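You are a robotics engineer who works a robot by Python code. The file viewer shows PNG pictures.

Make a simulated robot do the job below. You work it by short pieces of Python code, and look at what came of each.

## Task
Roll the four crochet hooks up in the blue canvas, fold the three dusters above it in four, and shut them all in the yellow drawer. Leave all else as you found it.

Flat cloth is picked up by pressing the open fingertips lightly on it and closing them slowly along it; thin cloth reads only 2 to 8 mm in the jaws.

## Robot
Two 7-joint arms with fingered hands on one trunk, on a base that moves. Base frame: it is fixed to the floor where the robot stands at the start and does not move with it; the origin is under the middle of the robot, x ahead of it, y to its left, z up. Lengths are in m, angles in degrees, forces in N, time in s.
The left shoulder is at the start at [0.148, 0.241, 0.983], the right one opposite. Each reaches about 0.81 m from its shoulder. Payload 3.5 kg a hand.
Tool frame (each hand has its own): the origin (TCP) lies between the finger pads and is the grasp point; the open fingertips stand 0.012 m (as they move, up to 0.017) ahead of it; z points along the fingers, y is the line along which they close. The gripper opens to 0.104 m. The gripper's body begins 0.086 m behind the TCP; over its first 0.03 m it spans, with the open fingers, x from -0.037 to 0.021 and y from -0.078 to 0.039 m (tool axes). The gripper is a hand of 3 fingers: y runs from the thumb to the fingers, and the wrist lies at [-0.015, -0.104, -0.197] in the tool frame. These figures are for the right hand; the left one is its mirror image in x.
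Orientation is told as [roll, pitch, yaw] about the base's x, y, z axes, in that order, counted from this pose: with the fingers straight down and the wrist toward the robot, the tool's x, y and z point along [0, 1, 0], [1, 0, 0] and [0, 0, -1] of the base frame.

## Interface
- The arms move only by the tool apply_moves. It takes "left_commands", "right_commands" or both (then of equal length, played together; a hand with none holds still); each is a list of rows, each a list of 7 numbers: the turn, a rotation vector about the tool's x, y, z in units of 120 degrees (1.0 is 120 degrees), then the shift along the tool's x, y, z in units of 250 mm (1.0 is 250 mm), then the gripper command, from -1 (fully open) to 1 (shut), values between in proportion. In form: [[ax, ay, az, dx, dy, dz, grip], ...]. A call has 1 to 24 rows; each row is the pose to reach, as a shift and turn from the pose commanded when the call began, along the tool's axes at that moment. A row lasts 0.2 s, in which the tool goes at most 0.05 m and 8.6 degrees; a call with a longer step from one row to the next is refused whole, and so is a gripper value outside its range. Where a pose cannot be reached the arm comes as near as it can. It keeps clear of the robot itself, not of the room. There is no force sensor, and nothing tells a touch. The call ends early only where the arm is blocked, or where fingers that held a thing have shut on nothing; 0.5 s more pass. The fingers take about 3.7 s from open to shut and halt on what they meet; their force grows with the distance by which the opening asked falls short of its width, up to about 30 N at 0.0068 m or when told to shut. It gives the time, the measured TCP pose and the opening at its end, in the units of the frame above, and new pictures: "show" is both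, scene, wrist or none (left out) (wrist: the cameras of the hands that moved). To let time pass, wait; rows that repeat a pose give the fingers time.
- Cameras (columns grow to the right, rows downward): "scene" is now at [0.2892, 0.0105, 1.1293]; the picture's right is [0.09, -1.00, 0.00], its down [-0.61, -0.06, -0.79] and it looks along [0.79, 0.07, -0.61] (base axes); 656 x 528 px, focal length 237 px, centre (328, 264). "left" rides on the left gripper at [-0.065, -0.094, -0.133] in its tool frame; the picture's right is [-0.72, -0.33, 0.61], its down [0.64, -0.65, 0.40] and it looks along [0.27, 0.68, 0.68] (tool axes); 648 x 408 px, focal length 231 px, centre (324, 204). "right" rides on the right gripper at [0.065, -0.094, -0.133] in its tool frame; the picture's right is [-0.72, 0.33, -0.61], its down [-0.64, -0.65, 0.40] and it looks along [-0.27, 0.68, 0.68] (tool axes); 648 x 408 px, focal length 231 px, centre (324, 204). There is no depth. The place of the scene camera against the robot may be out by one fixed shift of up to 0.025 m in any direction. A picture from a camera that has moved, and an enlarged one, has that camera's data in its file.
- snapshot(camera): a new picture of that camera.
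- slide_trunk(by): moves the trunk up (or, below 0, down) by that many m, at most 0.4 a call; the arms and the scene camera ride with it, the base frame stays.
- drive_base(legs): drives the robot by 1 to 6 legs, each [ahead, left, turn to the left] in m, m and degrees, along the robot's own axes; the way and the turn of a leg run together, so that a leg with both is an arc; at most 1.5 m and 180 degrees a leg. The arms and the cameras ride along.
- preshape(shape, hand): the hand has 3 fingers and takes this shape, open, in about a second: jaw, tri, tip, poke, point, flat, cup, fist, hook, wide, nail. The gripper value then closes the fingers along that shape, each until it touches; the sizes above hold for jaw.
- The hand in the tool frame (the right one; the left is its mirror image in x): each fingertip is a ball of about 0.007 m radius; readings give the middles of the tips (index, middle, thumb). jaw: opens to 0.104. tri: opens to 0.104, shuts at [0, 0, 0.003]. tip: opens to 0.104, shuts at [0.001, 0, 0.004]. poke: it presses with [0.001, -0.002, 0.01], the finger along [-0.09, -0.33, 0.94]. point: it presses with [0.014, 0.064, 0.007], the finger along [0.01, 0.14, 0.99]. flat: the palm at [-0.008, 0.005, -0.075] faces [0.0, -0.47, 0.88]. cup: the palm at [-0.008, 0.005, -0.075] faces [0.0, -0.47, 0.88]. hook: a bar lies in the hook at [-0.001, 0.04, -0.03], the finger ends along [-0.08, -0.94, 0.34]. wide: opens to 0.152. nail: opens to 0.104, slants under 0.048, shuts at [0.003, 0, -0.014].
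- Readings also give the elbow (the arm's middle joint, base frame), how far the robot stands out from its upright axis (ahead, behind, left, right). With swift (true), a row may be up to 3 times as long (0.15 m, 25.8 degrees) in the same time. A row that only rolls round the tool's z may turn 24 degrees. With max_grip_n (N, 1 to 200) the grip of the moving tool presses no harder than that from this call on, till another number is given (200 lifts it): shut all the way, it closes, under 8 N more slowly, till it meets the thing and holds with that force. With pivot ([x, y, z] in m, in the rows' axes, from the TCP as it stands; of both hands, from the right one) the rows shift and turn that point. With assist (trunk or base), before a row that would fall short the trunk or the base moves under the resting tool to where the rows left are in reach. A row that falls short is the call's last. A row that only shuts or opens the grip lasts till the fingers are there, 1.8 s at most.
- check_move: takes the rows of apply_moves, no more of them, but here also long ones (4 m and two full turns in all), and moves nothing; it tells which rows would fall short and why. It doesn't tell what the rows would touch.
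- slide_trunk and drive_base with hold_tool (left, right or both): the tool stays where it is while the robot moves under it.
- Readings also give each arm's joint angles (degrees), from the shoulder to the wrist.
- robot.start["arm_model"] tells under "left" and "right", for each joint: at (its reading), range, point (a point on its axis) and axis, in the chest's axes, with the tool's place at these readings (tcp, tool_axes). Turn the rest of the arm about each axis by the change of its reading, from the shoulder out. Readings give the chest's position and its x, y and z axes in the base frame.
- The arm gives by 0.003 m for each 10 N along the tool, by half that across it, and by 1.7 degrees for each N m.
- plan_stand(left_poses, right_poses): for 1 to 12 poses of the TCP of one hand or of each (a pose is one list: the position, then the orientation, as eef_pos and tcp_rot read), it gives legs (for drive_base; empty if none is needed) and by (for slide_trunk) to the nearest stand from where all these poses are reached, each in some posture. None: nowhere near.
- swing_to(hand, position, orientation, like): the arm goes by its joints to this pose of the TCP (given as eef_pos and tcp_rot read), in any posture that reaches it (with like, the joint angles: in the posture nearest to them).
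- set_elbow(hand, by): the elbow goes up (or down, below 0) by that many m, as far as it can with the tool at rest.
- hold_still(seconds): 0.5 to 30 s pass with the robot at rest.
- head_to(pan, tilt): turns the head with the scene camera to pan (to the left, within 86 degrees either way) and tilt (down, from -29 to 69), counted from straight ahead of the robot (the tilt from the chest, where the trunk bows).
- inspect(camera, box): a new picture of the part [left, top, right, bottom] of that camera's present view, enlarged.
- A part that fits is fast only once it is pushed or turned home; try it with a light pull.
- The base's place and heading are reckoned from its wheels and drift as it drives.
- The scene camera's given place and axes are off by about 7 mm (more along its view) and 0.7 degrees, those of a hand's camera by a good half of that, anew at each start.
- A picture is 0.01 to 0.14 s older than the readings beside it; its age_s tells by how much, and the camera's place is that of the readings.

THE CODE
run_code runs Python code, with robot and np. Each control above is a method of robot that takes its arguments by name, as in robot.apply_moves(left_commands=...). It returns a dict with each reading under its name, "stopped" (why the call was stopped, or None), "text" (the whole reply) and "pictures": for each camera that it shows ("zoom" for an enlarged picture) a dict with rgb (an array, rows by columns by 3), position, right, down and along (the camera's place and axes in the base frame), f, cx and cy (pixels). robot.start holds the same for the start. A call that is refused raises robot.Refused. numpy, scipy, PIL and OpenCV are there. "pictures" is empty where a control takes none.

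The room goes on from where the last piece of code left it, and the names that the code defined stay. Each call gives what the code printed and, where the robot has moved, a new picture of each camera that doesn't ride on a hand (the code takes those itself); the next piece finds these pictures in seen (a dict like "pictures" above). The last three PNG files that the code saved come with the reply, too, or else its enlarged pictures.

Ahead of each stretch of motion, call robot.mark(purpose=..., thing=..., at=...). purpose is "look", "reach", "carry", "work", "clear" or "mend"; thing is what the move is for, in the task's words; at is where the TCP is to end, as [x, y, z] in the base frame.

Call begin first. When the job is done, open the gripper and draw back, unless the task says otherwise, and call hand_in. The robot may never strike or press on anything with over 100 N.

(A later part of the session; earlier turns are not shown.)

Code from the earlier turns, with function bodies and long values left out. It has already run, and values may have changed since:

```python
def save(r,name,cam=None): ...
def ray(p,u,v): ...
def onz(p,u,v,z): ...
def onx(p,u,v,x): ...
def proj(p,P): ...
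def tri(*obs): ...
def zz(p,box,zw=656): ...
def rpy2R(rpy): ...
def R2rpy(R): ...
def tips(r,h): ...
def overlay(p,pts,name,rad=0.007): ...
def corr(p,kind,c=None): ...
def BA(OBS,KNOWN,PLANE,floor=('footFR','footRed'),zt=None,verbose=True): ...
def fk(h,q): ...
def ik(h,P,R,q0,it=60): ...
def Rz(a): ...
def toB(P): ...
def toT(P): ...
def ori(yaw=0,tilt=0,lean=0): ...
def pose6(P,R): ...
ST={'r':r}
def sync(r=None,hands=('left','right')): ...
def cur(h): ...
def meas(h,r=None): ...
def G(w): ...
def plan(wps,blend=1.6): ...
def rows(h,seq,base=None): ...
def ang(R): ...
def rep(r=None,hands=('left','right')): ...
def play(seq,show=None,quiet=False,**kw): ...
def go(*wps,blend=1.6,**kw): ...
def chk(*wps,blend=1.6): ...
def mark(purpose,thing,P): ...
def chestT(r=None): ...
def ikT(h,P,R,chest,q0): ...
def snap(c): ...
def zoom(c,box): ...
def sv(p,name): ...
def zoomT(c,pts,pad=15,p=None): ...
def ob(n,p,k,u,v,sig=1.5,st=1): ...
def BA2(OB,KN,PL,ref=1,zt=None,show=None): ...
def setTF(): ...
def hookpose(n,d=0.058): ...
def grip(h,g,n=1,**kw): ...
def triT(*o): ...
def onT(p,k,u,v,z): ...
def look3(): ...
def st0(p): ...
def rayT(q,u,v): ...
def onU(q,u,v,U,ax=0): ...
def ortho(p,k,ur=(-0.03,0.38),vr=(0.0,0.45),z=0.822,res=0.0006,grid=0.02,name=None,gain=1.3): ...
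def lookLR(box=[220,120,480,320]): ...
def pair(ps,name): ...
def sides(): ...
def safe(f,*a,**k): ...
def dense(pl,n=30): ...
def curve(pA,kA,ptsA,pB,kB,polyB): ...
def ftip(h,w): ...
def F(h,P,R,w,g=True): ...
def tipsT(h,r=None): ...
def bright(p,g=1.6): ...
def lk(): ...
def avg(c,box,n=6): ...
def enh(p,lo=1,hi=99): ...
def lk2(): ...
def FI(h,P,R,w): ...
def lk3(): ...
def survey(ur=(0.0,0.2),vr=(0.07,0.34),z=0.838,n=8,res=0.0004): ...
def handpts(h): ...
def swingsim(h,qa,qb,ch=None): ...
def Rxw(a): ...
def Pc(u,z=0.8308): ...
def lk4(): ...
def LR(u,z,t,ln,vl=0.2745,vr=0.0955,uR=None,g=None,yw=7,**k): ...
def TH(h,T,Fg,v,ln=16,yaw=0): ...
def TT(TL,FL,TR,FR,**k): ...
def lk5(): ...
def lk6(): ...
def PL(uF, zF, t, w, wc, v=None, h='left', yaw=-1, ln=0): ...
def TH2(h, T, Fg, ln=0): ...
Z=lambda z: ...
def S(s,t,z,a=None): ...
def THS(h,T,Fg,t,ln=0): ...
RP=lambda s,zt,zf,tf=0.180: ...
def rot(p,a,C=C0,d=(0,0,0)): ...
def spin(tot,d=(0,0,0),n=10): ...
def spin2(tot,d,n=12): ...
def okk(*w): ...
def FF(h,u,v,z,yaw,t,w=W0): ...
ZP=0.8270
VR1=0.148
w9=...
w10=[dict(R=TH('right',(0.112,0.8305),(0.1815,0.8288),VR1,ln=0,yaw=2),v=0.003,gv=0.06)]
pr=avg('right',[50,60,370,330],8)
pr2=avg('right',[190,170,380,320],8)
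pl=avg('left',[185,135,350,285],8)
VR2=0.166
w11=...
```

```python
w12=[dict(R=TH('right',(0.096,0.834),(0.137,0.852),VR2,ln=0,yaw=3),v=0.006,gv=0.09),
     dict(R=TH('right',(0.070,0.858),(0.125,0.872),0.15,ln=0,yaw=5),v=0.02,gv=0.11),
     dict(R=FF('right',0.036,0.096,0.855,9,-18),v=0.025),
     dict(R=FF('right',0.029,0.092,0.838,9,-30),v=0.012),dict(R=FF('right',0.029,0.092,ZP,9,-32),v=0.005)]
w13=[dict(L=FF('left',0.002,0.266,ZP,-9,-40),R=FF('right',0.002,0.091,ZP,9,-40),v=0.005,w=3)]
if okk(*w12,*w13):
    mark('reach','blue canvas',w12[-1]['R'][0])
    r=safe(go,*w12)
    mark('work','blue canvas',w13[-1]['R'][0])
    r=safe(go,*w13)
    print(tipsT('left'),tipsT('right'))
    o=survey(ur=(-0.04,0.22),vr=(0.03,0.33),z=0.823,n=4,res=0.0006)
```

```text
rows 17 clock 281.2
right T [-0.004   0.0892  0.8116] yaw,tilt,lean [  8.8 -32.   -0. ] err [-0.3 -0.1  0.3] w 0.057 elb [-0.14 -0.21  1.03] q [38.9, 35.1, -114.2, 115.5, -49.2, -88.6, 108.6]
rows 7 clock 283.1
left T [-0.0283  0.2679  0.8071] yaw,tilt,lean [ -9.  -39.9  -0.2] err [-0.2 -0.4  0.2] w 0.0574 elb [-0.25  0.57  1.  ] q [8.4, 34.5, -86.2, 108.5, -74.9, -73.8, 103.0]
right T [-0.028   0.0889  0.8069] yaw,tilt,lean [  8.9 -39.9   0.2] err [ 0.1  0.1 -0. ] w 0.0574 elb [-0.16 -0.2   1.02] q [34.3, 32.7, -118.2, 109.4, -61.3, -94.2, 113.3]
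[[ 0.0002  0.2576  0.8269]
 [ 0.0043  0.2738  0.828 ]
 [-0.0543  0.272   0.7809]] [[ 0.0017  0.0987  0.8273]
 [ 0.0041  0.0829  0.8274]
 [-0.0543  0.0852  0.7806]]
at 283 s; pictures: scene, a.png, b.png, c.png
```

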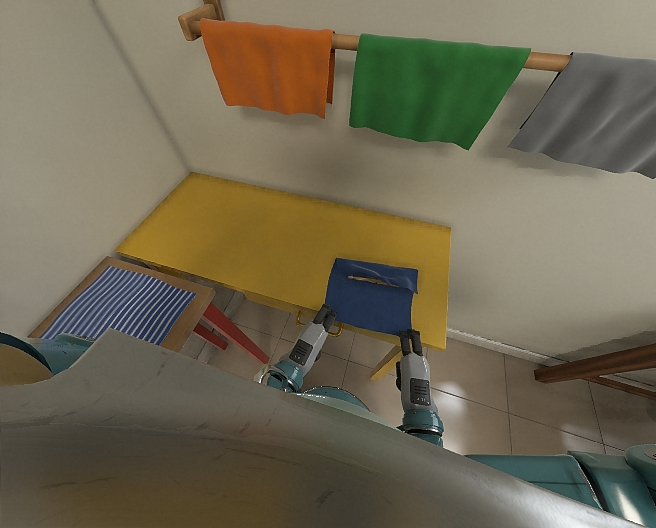

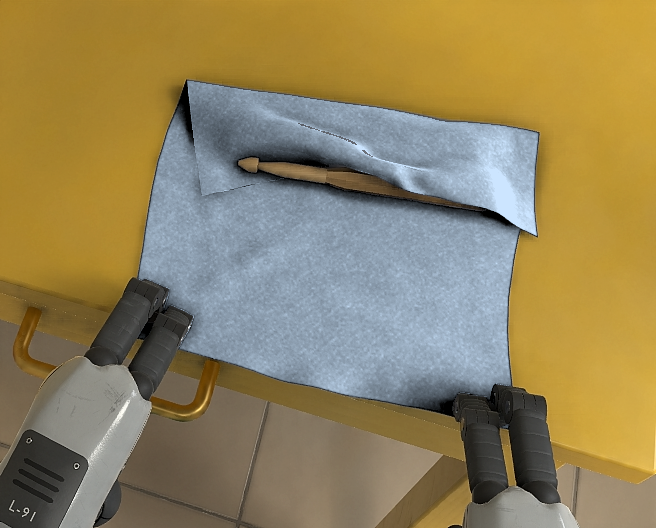

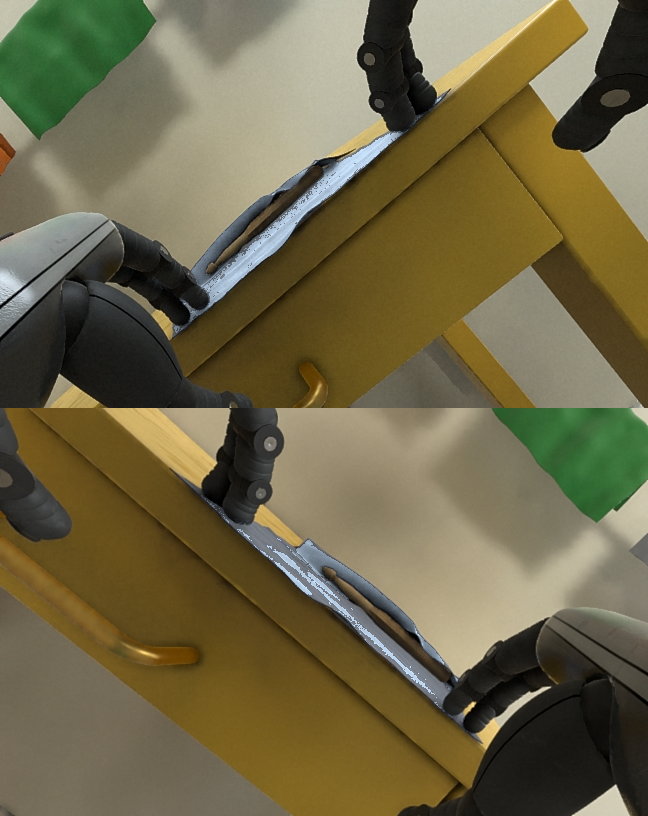

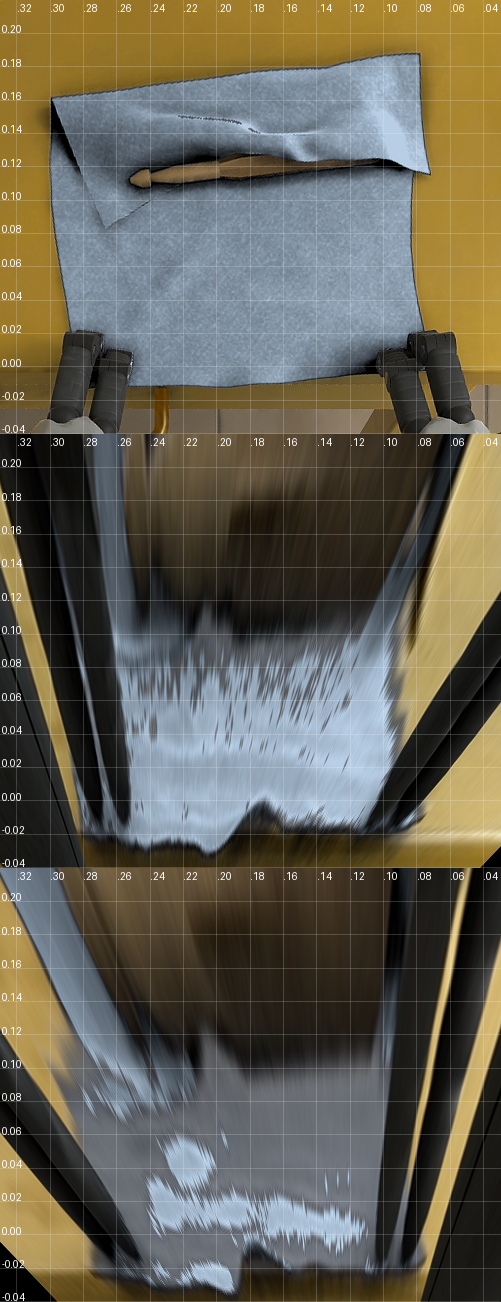

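```python
ZQ=0.8256
w14=[dict(L=FF('left',0.004,0.266,0.833,-9,-40),R=FF('right',0.005,0.093,0.833,9,-40),v=0.006),
     dict(L=FF('left',0.012,0.266,0.832,-9,-38),R=FF('right',0.019,0.095,0.832,9,-38),v=0.008),
     dict(L=FF('left',0.012,0.266,ZQ,-9,-38),R=FF('right',0.019,0.095,ZQ,9,-38),v=0.004,n=2),
     dict(n=1,L=(None,None,None)),
     dict(L=FF('left',0.002,0.267,ZQ,-9,-40),R=FF('right',0.002,0.094,ZQ,9,-40),v=0.004,w=3)]
if okk(*w14):
    r=safe(go,*w14,blend=1.0)
    print(tipsT('left'),tipsT('right'))
    o=survey(ur=(-0.04,0.22),vr=(0.03,0.33),z=0.823,n=4,res=0.0006)
```

```text
rows 11 clock 285.8
left T [-0.0278  0.2689  0.8062] yaw,tilt,lean [ -9.  -39.8  -0.1] err [ 0.4 -0.3  0.7] w 0.0581 elb [-0.25  0.58  1.  ] q [9.1, 34.7, -87.0, 108.3, -74.5, -74.2, 103.3]
right T [-0.0284  0.0924  0.8069] yaw,tilt,lean [  8.9 -40.1   0.1] err [-0.3  0.7  1.4] w 0.0578 elb [-0.15 -0.19  1.02] q [34.2, 31.9, -118.2, 109.1, -61.1, -94.6, 113.0]
[[ 0.0012  0.2583  0.8264]
 [ 0.0048  0.2749  0.8271]
 [-0.0539  0.2731  0.7801]] [[ 0.002   0.1017  0.8272]
 [ 0.0025  0.0865  0.8273]
 [-0.0546  0.0888  0.7805]]
at 286 s; pictures: scene, a.png, b.png, c.png
```

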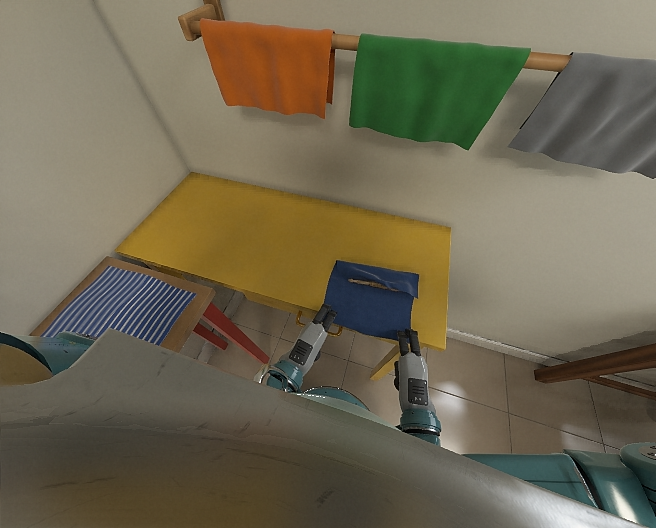

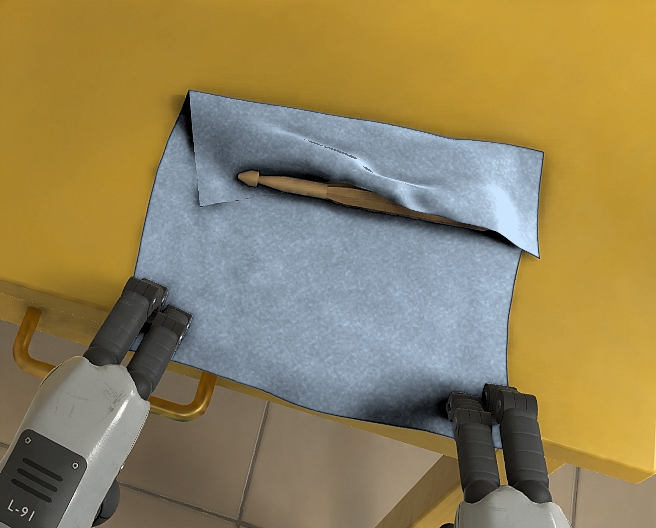

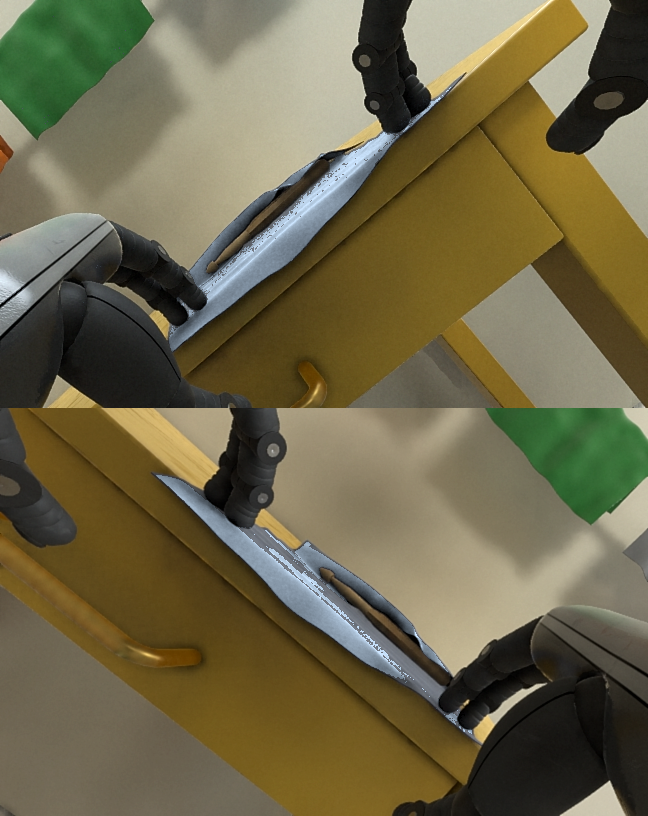

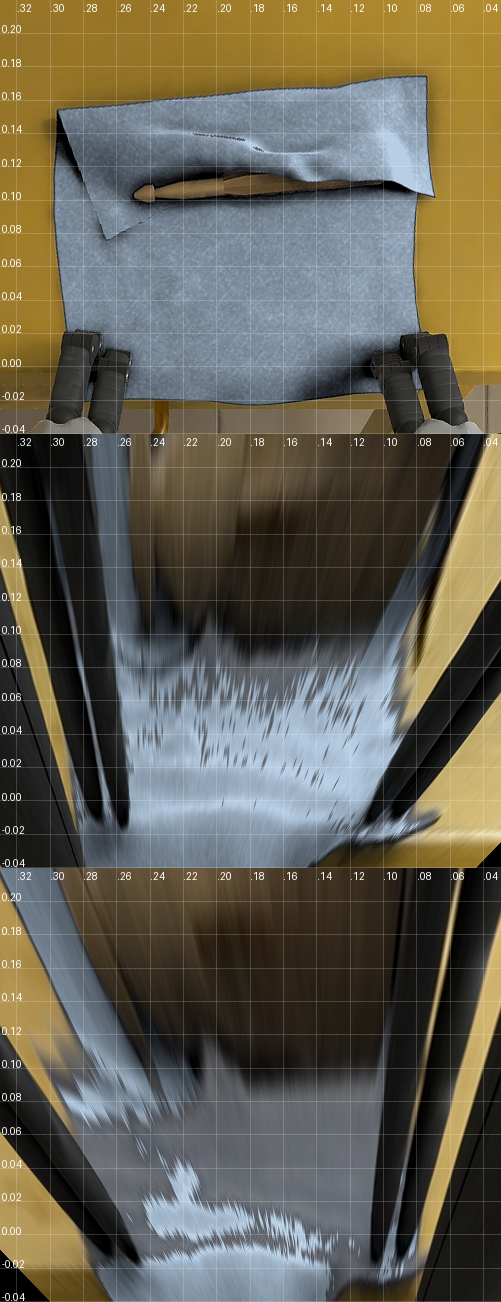

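```python
mark('reach','blue canvas',[-0.0075,0.094,0.8245])
w15=[dict(L=FF('left',0.002,0.267,0.8272,-9,-40,0.03),R=FF('right',0.002,0.094,0.8272,9,-40,0.03),gv=0.11),
     dict(L=FF('left',0.0,0.267,0.8278,-9,-40,0.008),R=FF('right',0.0,0.094,0.8278,9,-40,0.008),gv=0.08)]
a=FF('left',0.0,0.267,0.8278,-9,-40,0.004);b=FF('right',0.0,0.094,0.8278,9,-40,0.004)
w15+=[dict(L=(a[0],a[1],1.0),R=(b[0],b[1],1.0),gv=0.08),dict(n=2,L=(None,None,None))]
r=safe(go,*w15,max_grip_n=8)
print(tipsT('left'),tipsT('right'))
a=avg('left',[130,220,290,400],2);b=avg('right',[380,230,560,370],2);pair([enh(a),enh(b)],'a')
```

```text
rows 16 clock 290.7
left T [-0.0099  0.2663  0.8253] yaw,tilt,lean [ -9.1 -39.8  -0.1] err [-0.2  0.2  0.2] w 0.0068 elb [-0.24  0.58  1.  ] q [10.6, 35.2, -85.0, 112.2, -71.2, -73.1, 99.2]
right T [-0.0101  0.0957  0.8268] yaw,tilt,lean [  9.  -40.2   0.2] err [-0.3  0.7  1.7] w 0.0 elb [-0.14 -0.2   1.02] q [36.6, 33.2, -116.2, 113.0, -59.1, -93.2, 110.1]
[[-0.0027  0.2596  0.8275]
 [-0.0006  0.2759  0.8288]
 [-0.015   0.2657  0.8198]] [[-0.0049  0.1023  0.8267]
 [ 0.0007  0.0856  0.8276]
 [-0.011   0.0944  0.8224]]
at 291 s; pictures: scene, a.png
```

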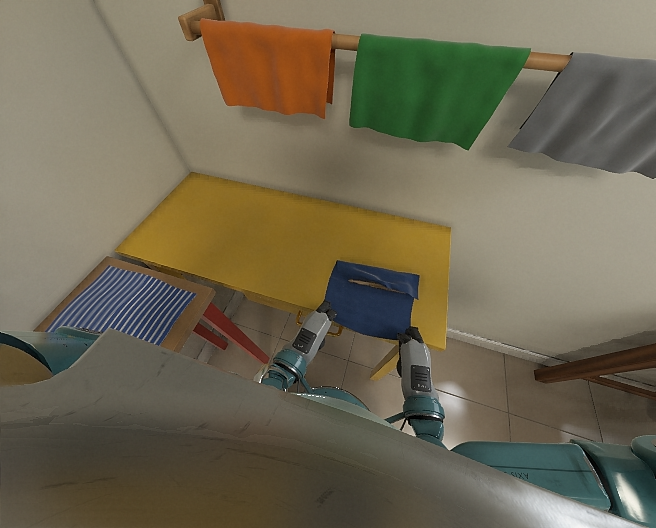

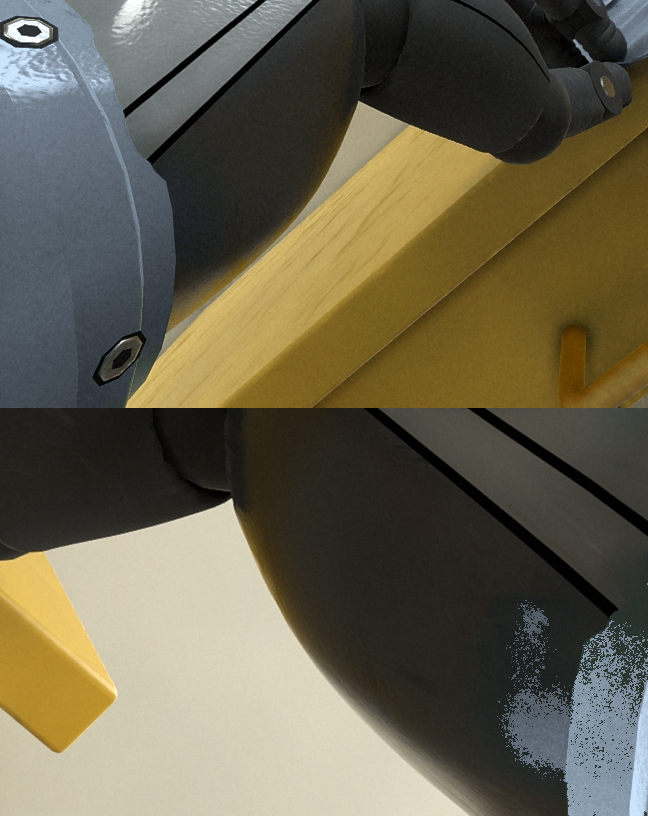

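```python
a=avg('left',[330,40,490,160],4);b=avg('right',[250,130,400,240],4);pair([enh(a),enh(b)],'a')
a=avg('left',[220,170,350,270],4);b=avg('right',[170,30,330,150],4);pair([enh(a),enh(b)],'b')
sv(enh(avg('scene',[310,290,440,360],4)),'c')
```

```text
at 291 s; pictures: a.png, b.png, c.png
```

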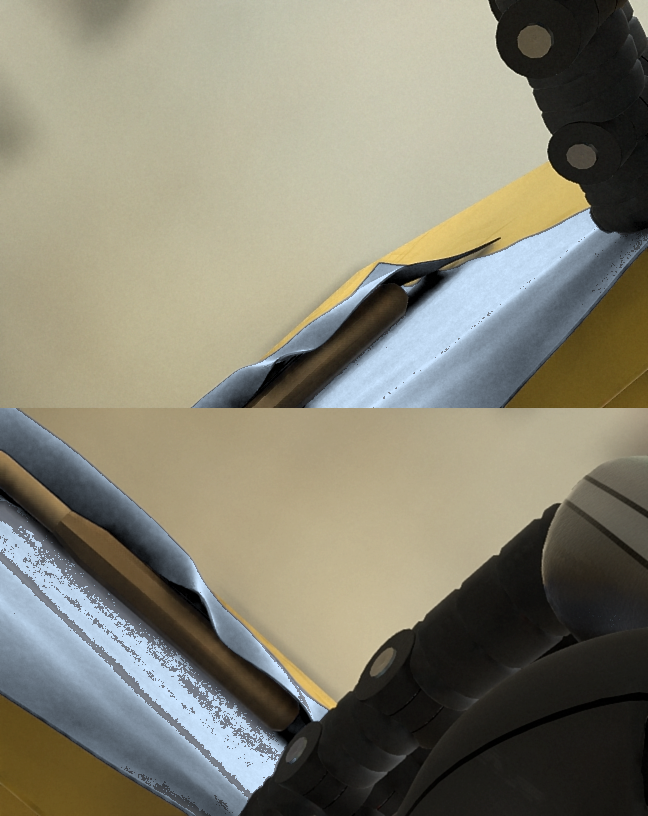

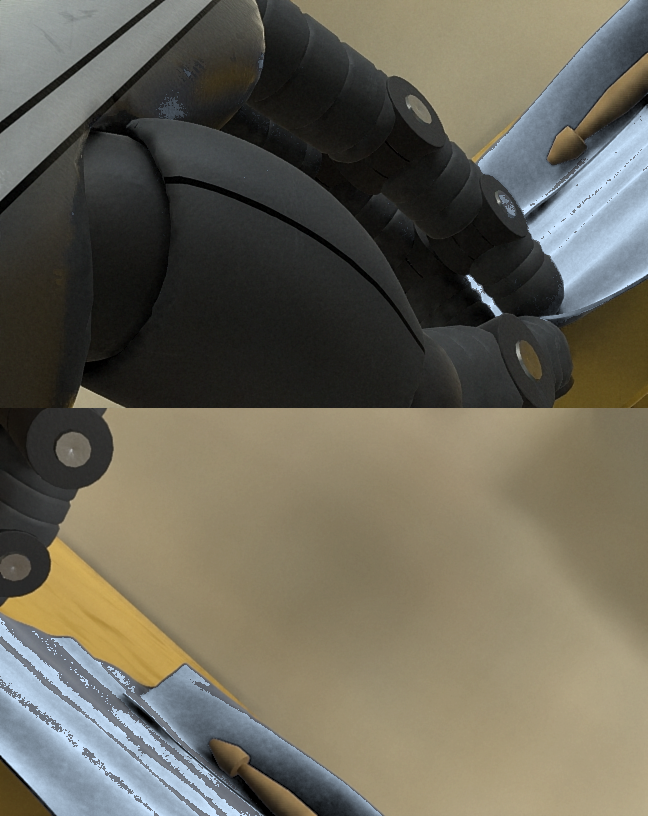

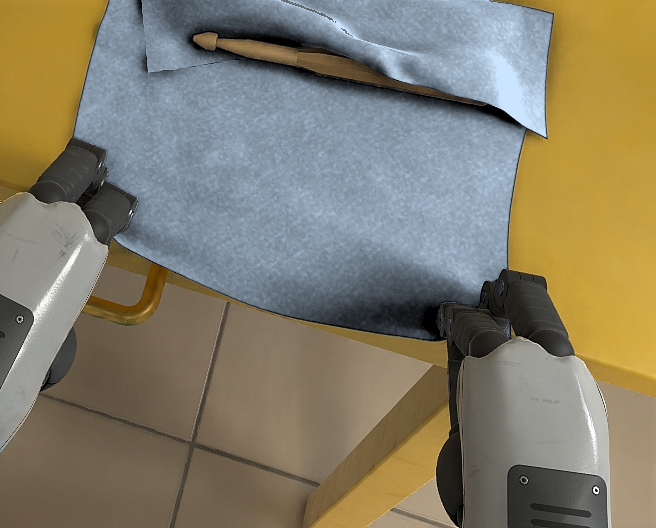

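```python
tp=tipsT('right');c=tp.mean(0)
a=zoomT('left',[c+[0,0.025,0.02],c+[0,-0.025,-0.02]],pad=10);b=zoomT('right',[c+[0,0.025,0.02],c+[0,-0.025,-0.02]],pad=10);pair([bright(a),bright(b)],'a')
print(ST['r']['right_fingertips'],ST['r']['left_fingertips'])
```

```text
[[0.0057, 0.0046, 0.004], [-0.0117, 0.0074, 0.0052], [-0.0012, -0.0037, 0.0026]] [[-0.0054, 0.0077, 0.0036], [0.011, 0.0081, 0.0022], [-0.0013, -0.0073, 0.0011]]
at 291 s; pictures: a.png
```

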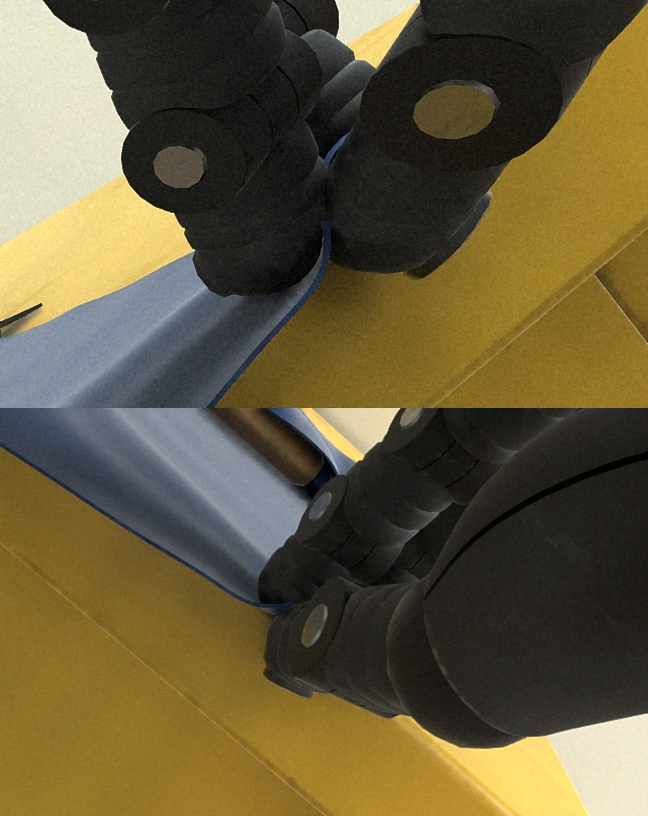

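```python
def arc(th,k=1.0):
    d={}
    for key,h,u0,L0,v,sg in(('L','left',0.101,0.110,0.2665,-1),('R','right',0.110,0.119,0.095,1)):
        a=np.radians(th);l=(L0-0.009*a)*k;tu,tz=u0-0.009*np.sin(a),0.831-0.009*np.cos(a)
        t=np.clip(th-85,-40,40);f=np.clip((th-50)/70,0,1)
        R=Rxw(sg*8*f)@ori(sg*(9-3*f),t)
        P=np.array([tu-l*np.cos(a),v,tz+l*np.sin(a)]);P[2]=max(P[2],0.8255)
        d[key]=(P,R,None)
    return d
wa=[dict(**arc(t,0.99),v=0.012,w=5) for t in (8,20,35)]
wb=[dict(**arc(t,0.985),v=0.015,w=5) for t in (50,65,80,95,110,125,140,155)]
print(okk(*wa,*wb),arc(155)['L'][0],arc(155)['R'][0])
mark('work','blue canvas',arc(155)['R'][0])
r=safe(go,*wa)
sv(enh(avg('scene',[300,235,450,355],3)),'a')
```

```text
True [0.1748 0.2665 0.8754] [0.192  0.095  0.8792]
rows 8 clock 292.8
left T [0.0111 0.2666 0.8831] yaw,tilt,lean [ -9.  -39.8  -0.1] err [0.  0.1 0.1] w 0.0065 elb [-0.23  0.59  1.01] q [13.8, 37.6, -82.5, 124.3, -63.6, -74.6, 88.6]
right T [0.0129 0.0954 0.8886] yaw,tilt,lean [  9.  -39.9   0.1] err [0.1 0.4 0.5] w 0.0 elb [-0.12 -0.21  1.05] q [43.2, 36.5, -114.2, 126.0, -53.5, -94.7, 101.9]
at 293 s; pictures: scene, a.png
```

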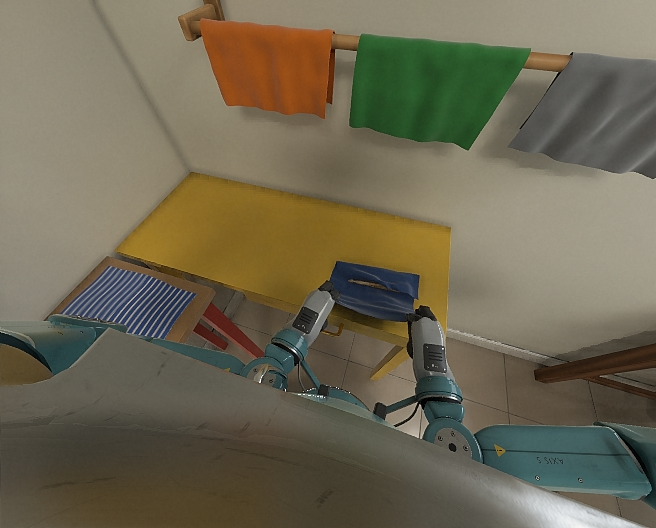

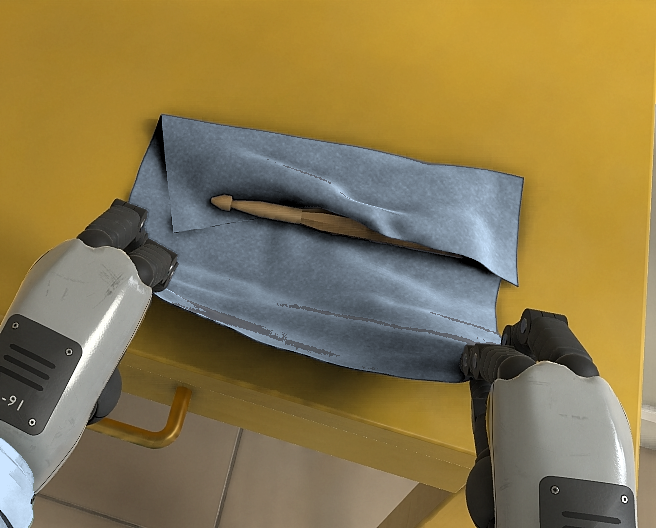

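```python
def arc2(th,k=1.0,sp=0.003):
    d=arc(th,k);d['L'][0][1]+=sp;d['R'][0][1]-=sp;return d
wb=[dict(**arc2(t,0.99),v=0.015,w=5) for t in (50,65,80,95,110)]
r=safe(go,*wb)
sv(enh(avg('scene',[300,215,450,335],3)),'a');pair([enh(snap('left')),enh(snap('right'))],'b')
```

```text
rows 16 clock 296.4
left T [0.1236 0.269  0.9209] yaw,tilt,lean [-6.3 24.5 -6.8] err [-0.3 -0.5  0.6] w 0.0065 elb [-0.06  0.52  1.06] q [48.7, 21.8, -50.0, 99.3, 43.4, -96.6, 47.8]
right T [0.1356 0.0928 0.9294] yaw,tilt,lean [ 6.7 24.1  7. ] err [-0.4  0.8  0.7] w 0.0 elb [-0.02 -0.19  1.16] q [73.7, 31.7, -82.0, 97.4, 64.2, -76.1, 59.3]
at 296 s; pictures: scene, a.png, b.png
```

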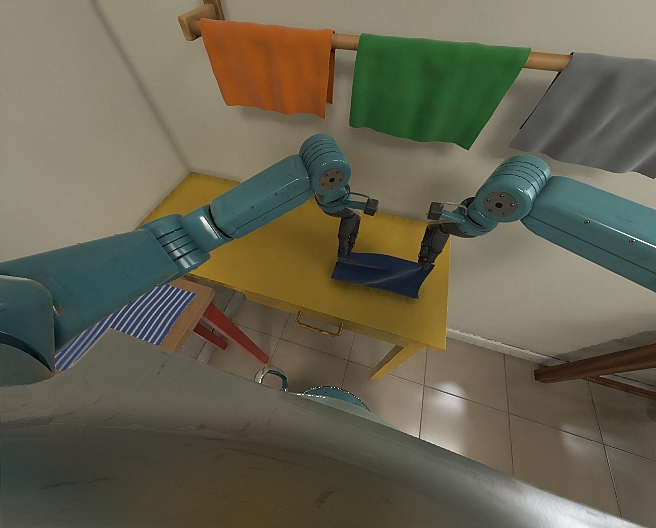

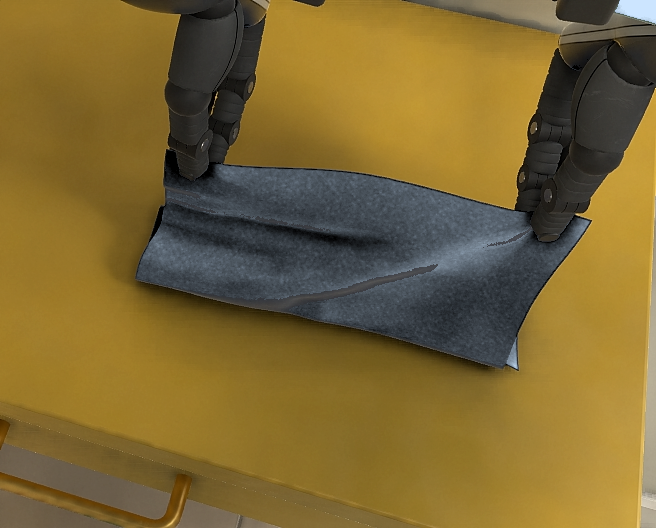

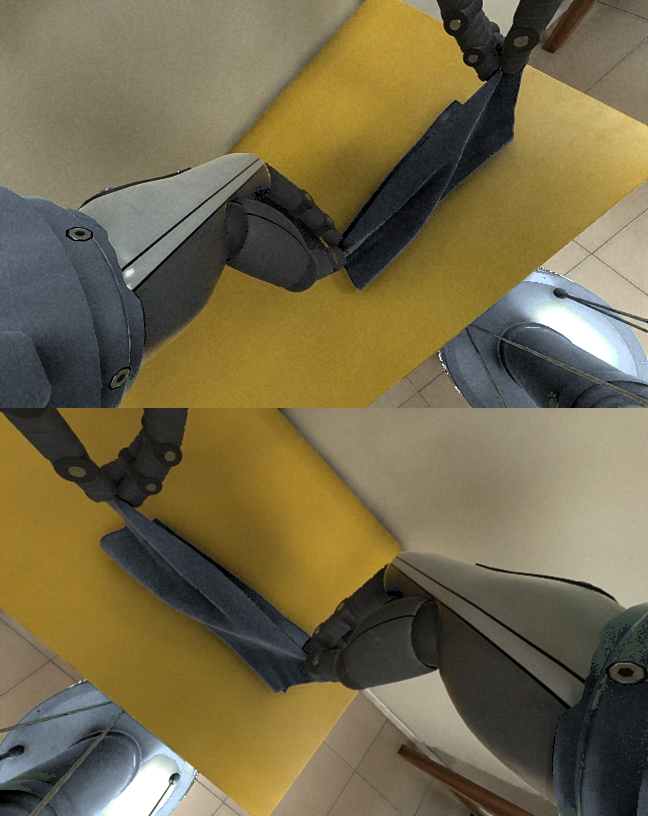

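```python
def arc3(th):
    d=arc2(th,1.0);d['L']=arc2(th,1.05)['L'];return d
wc=[dict(**arc3(t),v=0.012,w=5) for t in (125,140,155,168)]
print(okk(*wc),wc[-1]['L'][0],wc[-1]['R'][0])
r=safe(go,*wc)
o=survey(ur=(0.05,0.27),vr=(0.03,0.33),z=0.836,n=4,res=0.0006)
```

```text
True [0.185  0.2695 0.8581] [0.1987 0.092  0.8591]
rows 11 clock 299.1
left T [0.1853 0.2686 0.8584] yaw,tilt,lean [-6.1 39.4 -8. ] err [ 0.3 -0.9  0.3] w 0.0065 elb [-0.01  0.44  1.1 ] q [59.7, 6.2, -50.5, 49.5, 50.3, -87.8, 24.7]
right T [0.1983 0.092  0.8592] yaw,tilt,lean [ 6.1 39.3  8. ] err [-0.4  0.   0.1] w 0.0 elb [ 0.01 -0.07  1.14] q [71.8, 8.9, -79.7, 42.2, 78.1, -75.9, 25.1]
at 299 s; pictures: scene, a.png, b.png, c.png
```

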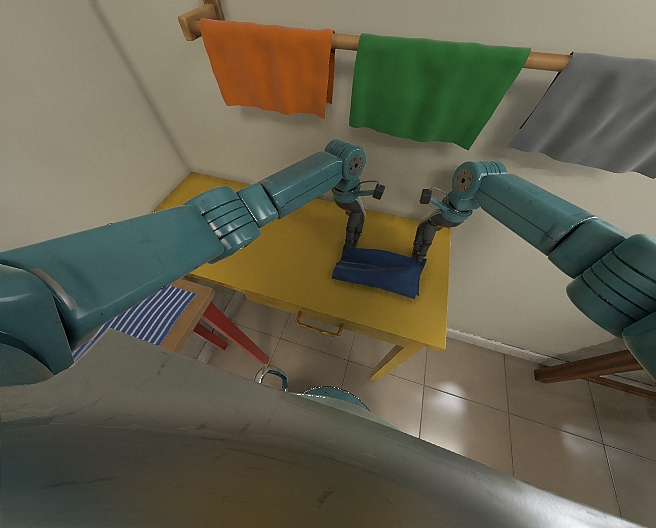

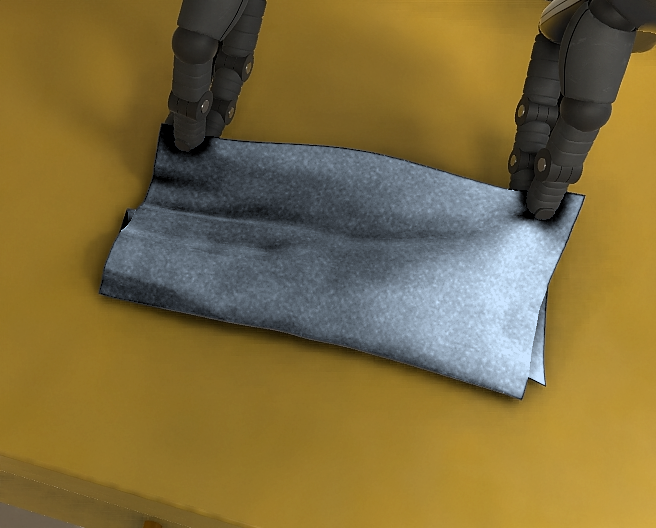

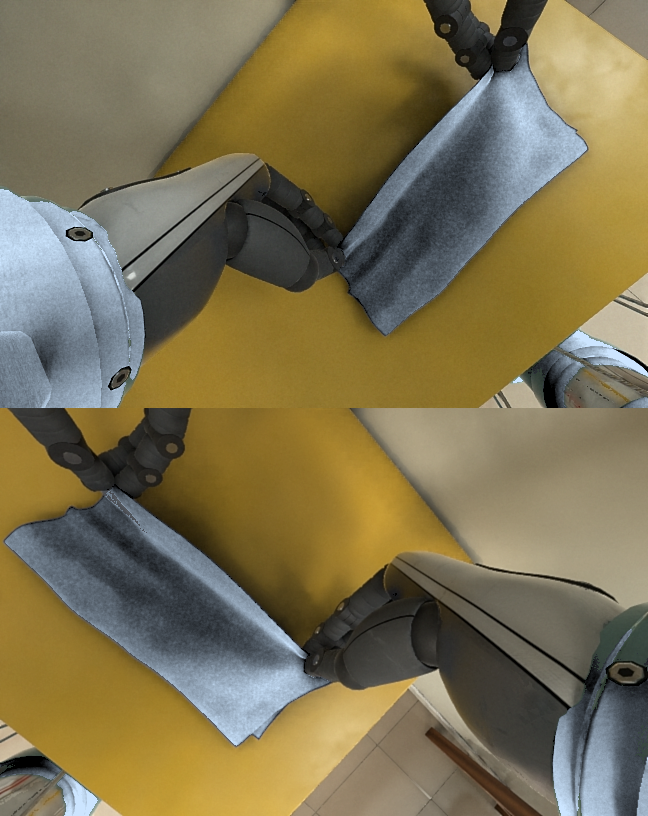

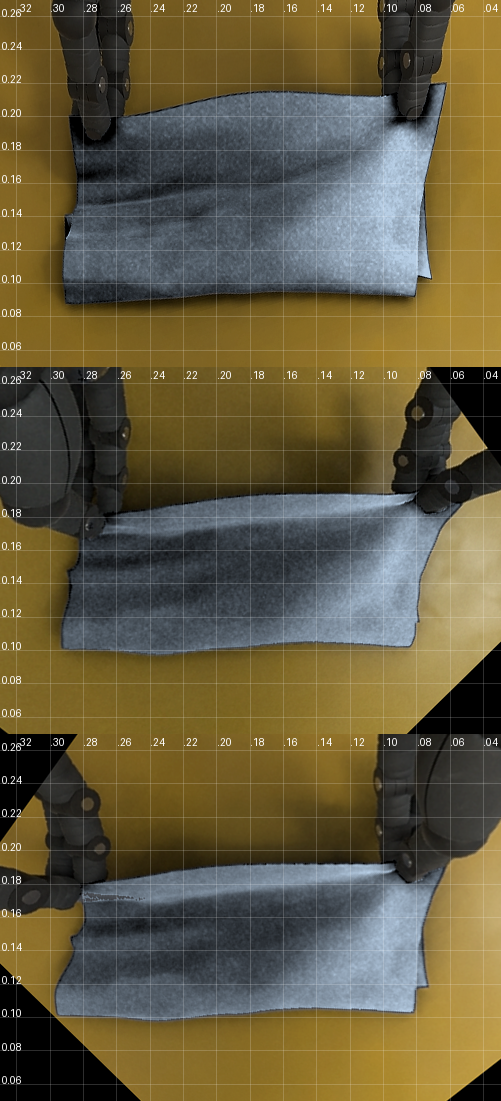

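```python
RL,RR=cur('left')[1],cur('right')[1]
def TT2(uL,uR,T,Fg,vl=0.269,vr=0.092,ln=8,yw=5,**k):
    return dict(L=TH('left',(uL+T[0],T[1]),(uL+Fg[0],Fg[1]),vl,ln=ln,yaw=-yw),R=TH('right',(uR+T[0],T[1]),(uR+Fg[0],Fg[1]),vr,ln=ln,yaw=yw),**k)
wd=[dict(L=([0.189,0.2695,0.8405],None,None),R=([0.202,0.092,0.8405],None,None),v=0.006)]
we=[TT2(0.189,0.202,(-0.010,0.8445),(0.010,0.8325),v=0.006,gv=0.11,w=5),
    TT2(0.189,0.202,(-0.012,0.8445),(0.032,0.8330),v=0.008,gv=0.11,w=6),
    TT2(0.189,0.202,(-0.03,0.868),(0.024,0.864),v=0.015,gv=0.11,w=7)]
if okk(*wd,*we):
    r=safe(go,*wd);mark('clear','blue canvas',we[-1]['R'][0]);r=safe(go,*we)
    o=survey(ur=(0.05,0.27),vr=(0.03,0.33),z=0.836,n=4,res=0.0006)
```

```text
rows 5 clock 300.5
left T [0.1892 0.2687 0.8406] yaw,tilt,lean [-6.  39.4 -8. ] err [ 0.2 -0.8  0.1] w 0.0065 elb [-0.01  0.43  1.1 ] q [60.0, 4.1, -50.7, 43.2, 49.7, -84.3, 21.9]
right T [0.2018 0.0926 0.8402] yaw,tilt,lean [ 6.  39.2  8. ] err [-0.2  0.6 -0.3] w 0.0 elb [ 0.01 -0.05  1.14] q [70.7, 5.1, -79.3, 34.1, 77.9, -73.6, 20.6]
rows 10 clock 302.9
left T [0.1862 0.2664 0.8703] yaw,tilt,lean [-5.   3.2 -7.9] err [-0.2 -0.4  0.9] w 0.0395 elb [-0.09  0.53  1.04] q [41.7, 23.8, -53.7, 97.0, 22.5, -72.5, 51.6]
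right T [0.1996 0.0939 0.87  ] yaw,tilt,lean [4.8 3.3 8.4] err [ 0.2 -0.3  0.6] w 0.038 elb [-0.03 -0.19  1.13] q [66.6, 31.8, -87.0, 93.8, 35.9, -57.9, 72.0]
at 303 s; pictures: scene, a.png, b.png, c.png
```

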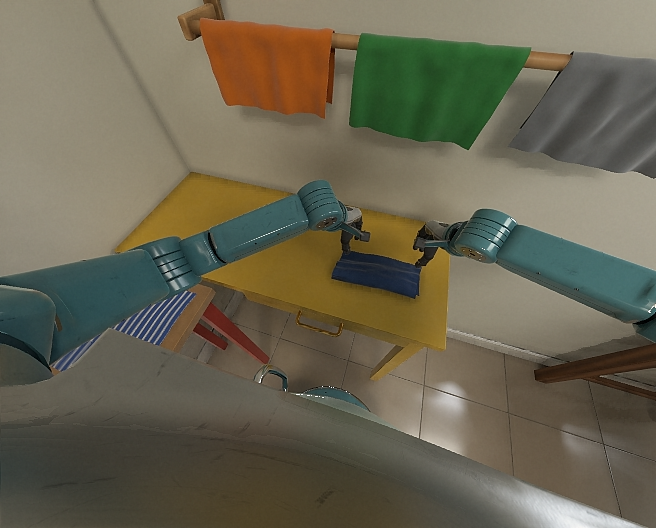

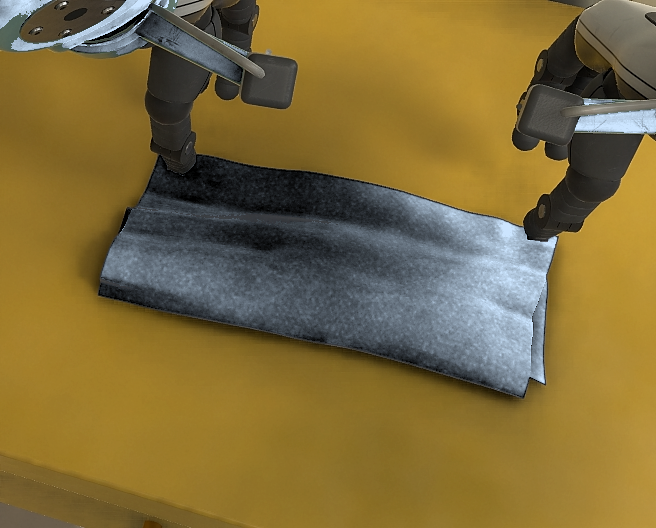

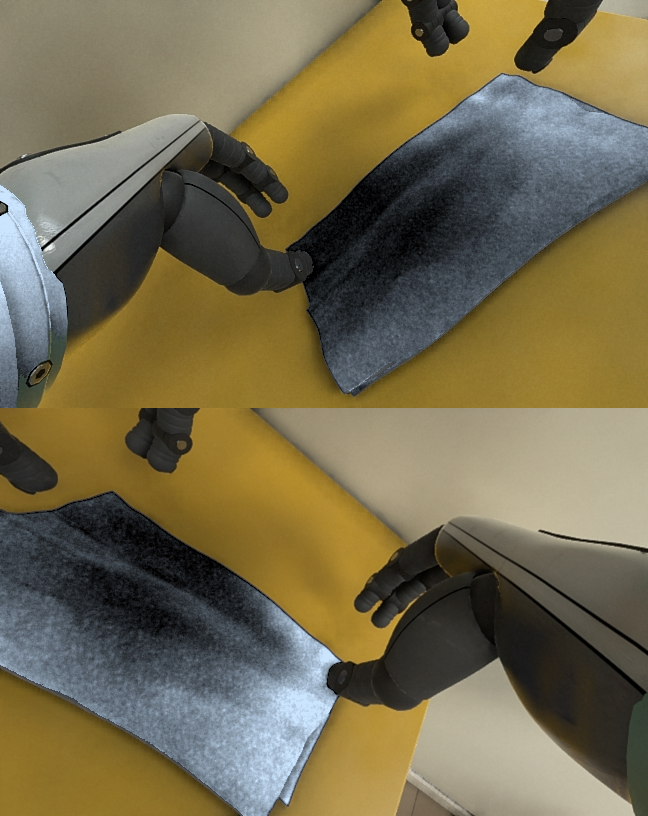

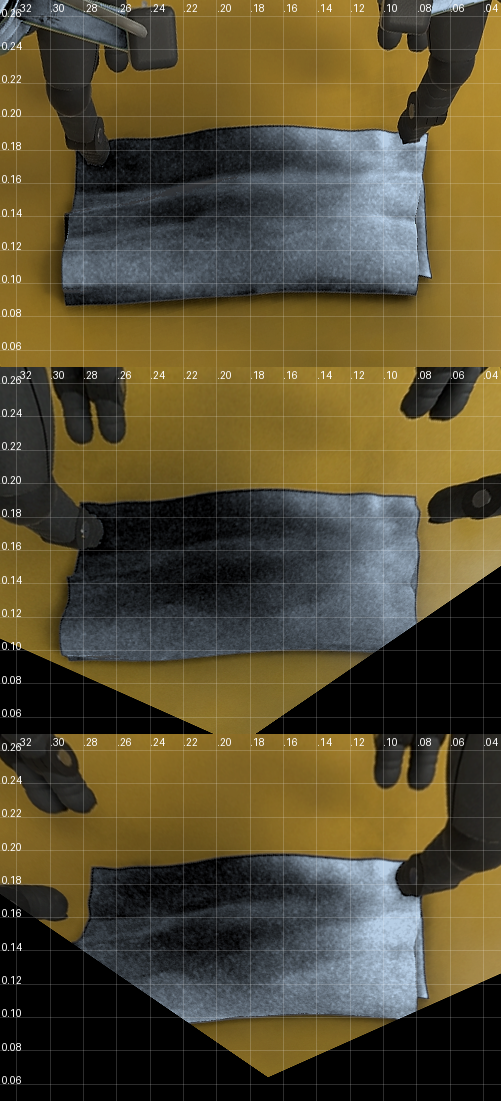

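```python
def T3(TL,FL,TR,FR,vl=0.248,vr=0.142,ln=16,yw=3,**k):
    return dict(L=TH('left',TL,FL,vl,ln=ln,yaw=-yw),R=TH('right',TR,FR,vr,ln=ln,yaw=yw),**k)
wf=[T3((0.082,0.868),(0.172,0.869),(0.086,0.868),(0.182,0.869),v=0.025),
    T3((0.079,0.830),(0.169,0.8322),(0.084,0.830),(0.179,0.8322),v=0.01)]
wg=[T3((0.097,0.8295),(0.161,0.8318),(0.096,0.8295),(0.169,0.8318),v=0.005,gv=0.08),
    T3((0.111,0.8295),(0.156,0.8318),(0.114,0.8295),(0.162,0.8318),v=0.004,gv=0.05)]
if okk(*wf,*wg):
    mark('reach','blue canvas',wf[-1]['R'][0]);r=safe(go,*wf)
    mark('work','blue canvas',wg[-1]['R'][0]);r=safe(go,*wg,max_grip_n=14)
    print(tipsT('left'),tipsT('right'))
    o=survey(ur=(0.05,0.27),vr=(0.03,0.33),z=0.836,n=4,res=0.0006)
```

```text
rows 13 clock 305.8
left T [0.1244 0.2467 0.8345] yaw,tilt,lean [ -2.8  -1.9 -16.1] err [ 0.3 -0.3  0. ] w 0.0749 elb [-0.15  0.54  1.01] q [27.2, 27.4, -54.4, 107.2, 8.9, -63.3, 64.0]
right T [0.1316 0.1439 0.8348] yaw,tilt,lean [ 3.1 -2.  16.3] err [0.  0.7 0.3] w 0.0828 elb [-0.07 -0.19  1.08] q [53.6, 31.4, -87.0, 104.1, 12.7, -58.7, 91.3]
rows 18 clock 310.6
left T [0.1335 0.2477 0.8345] yaw,tilt,lean [ -3.   -4.4 -16. ] err [-0.  -0.4  0.5] w 0.0323 elb [-0.15  0.54  1.  ] q [26.7, 27.0, -54.1, 106.2, 6.1, -61.3, 64.5]
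right T [0.1387 0.1427 0.8389] yaw,tilt,lean [ 3.  -4.3 16.2] err [0.6 0.7 4.9] w 0.0353 elb [-0.07 -0.19  1.08] q [53.0, 31.3, -86.4, 104.1, 10.0, -59.1, 92.2]
[[0.1571 0.2396 0.8345]
 [0.1565 0.2575 0.8294]
 [0.1097 0.2478 0.83  ]] [[0.1602 0.1493 0.8393]
 [0.1654 0.1343 0.8341]
 [0.1173 0.143  0.8355]]
at 311 s; pictures: scene, a.png, b.png, c.png
```

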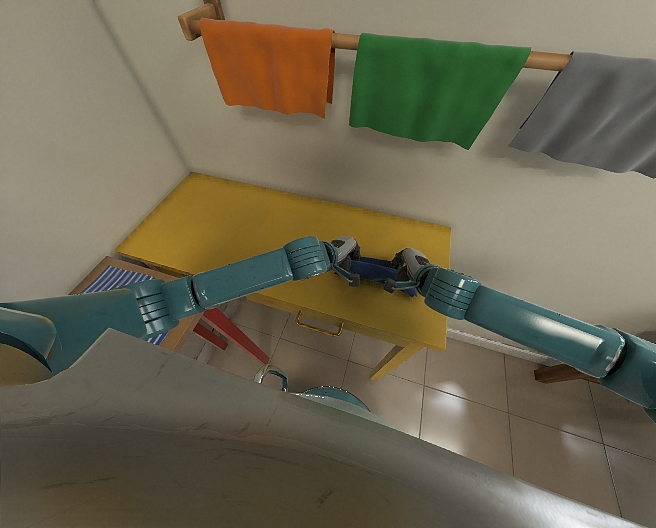

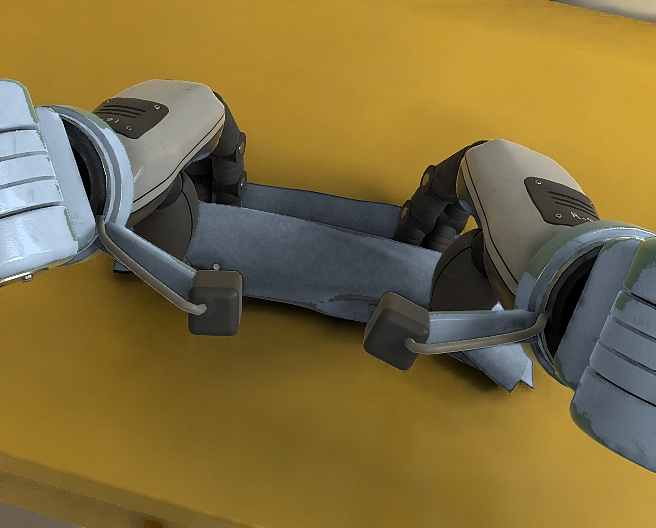

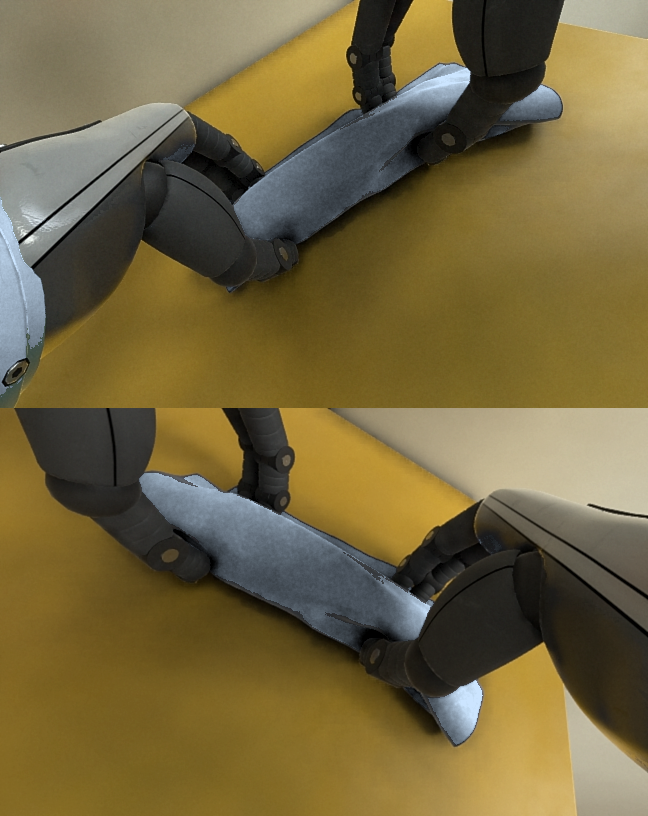

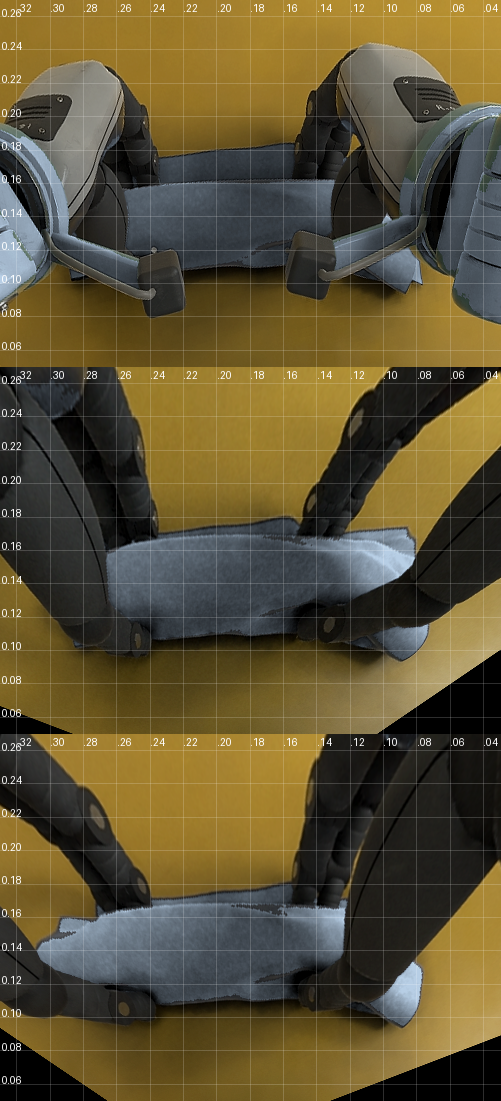

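```python
PL0,RL0=cur('left');PR0,RR0=cur('right')
wh=[dict(L=(PL0+Z(0.002),None,G(0.022)),R=(PR0+Z(0.005),None,G(0.024)),gv=0.06),dict(n=1,L=(None,None,None)),
    dict(L=(PL0+Z(0.018),None,None),R=(PR0+Z(0.021),None,None),v=0.004)]
r=safe(go,*wh,max_grip_n=9)
print(tipsT('left'),tipsT('right'))
pair([enh(avg('left',[200,40,600,320],2)),enh(avg('right',[100,40,520,350],2))],'a');sv(enh(avg('scene',[310,225,440,320],3)),'b')
```

```text
rows 10 clock 313.4
left T [0.1332 0.2478 0.8522] yaw,tilt,lean [ -3.   -4.3 -16.1] err [-0.3 -0.3  0.2] w 0.0137 elb [-0.15  0.55  1.01] q [27.6, 27.4, -53.3, 109.2, 7.6, -64.5, 64.0]
right T [0.1378 0.1422 0.8552] yaw,tilt,lean [ 2.8 -4.  16. ] err [-0.2  0.3  0.2] w 0.0258 elb [-0.07 -0.19  1.08] q [54.2, 32.0, -85.5, 106.9, 12.1, -61.8, 91.2]
[[0.1483 0.2402 0.8516]
 [0.1462 0.2574 0.8465]
 [0.1198 0.2477 0.8481]] [[0.1558 0.1491 0.8556]
 [0.1581 0.1342 0.8495]
 [0.1217 0.1435 0.852 ]]
at 313 s; pictures: scene, a.png, b.png
```

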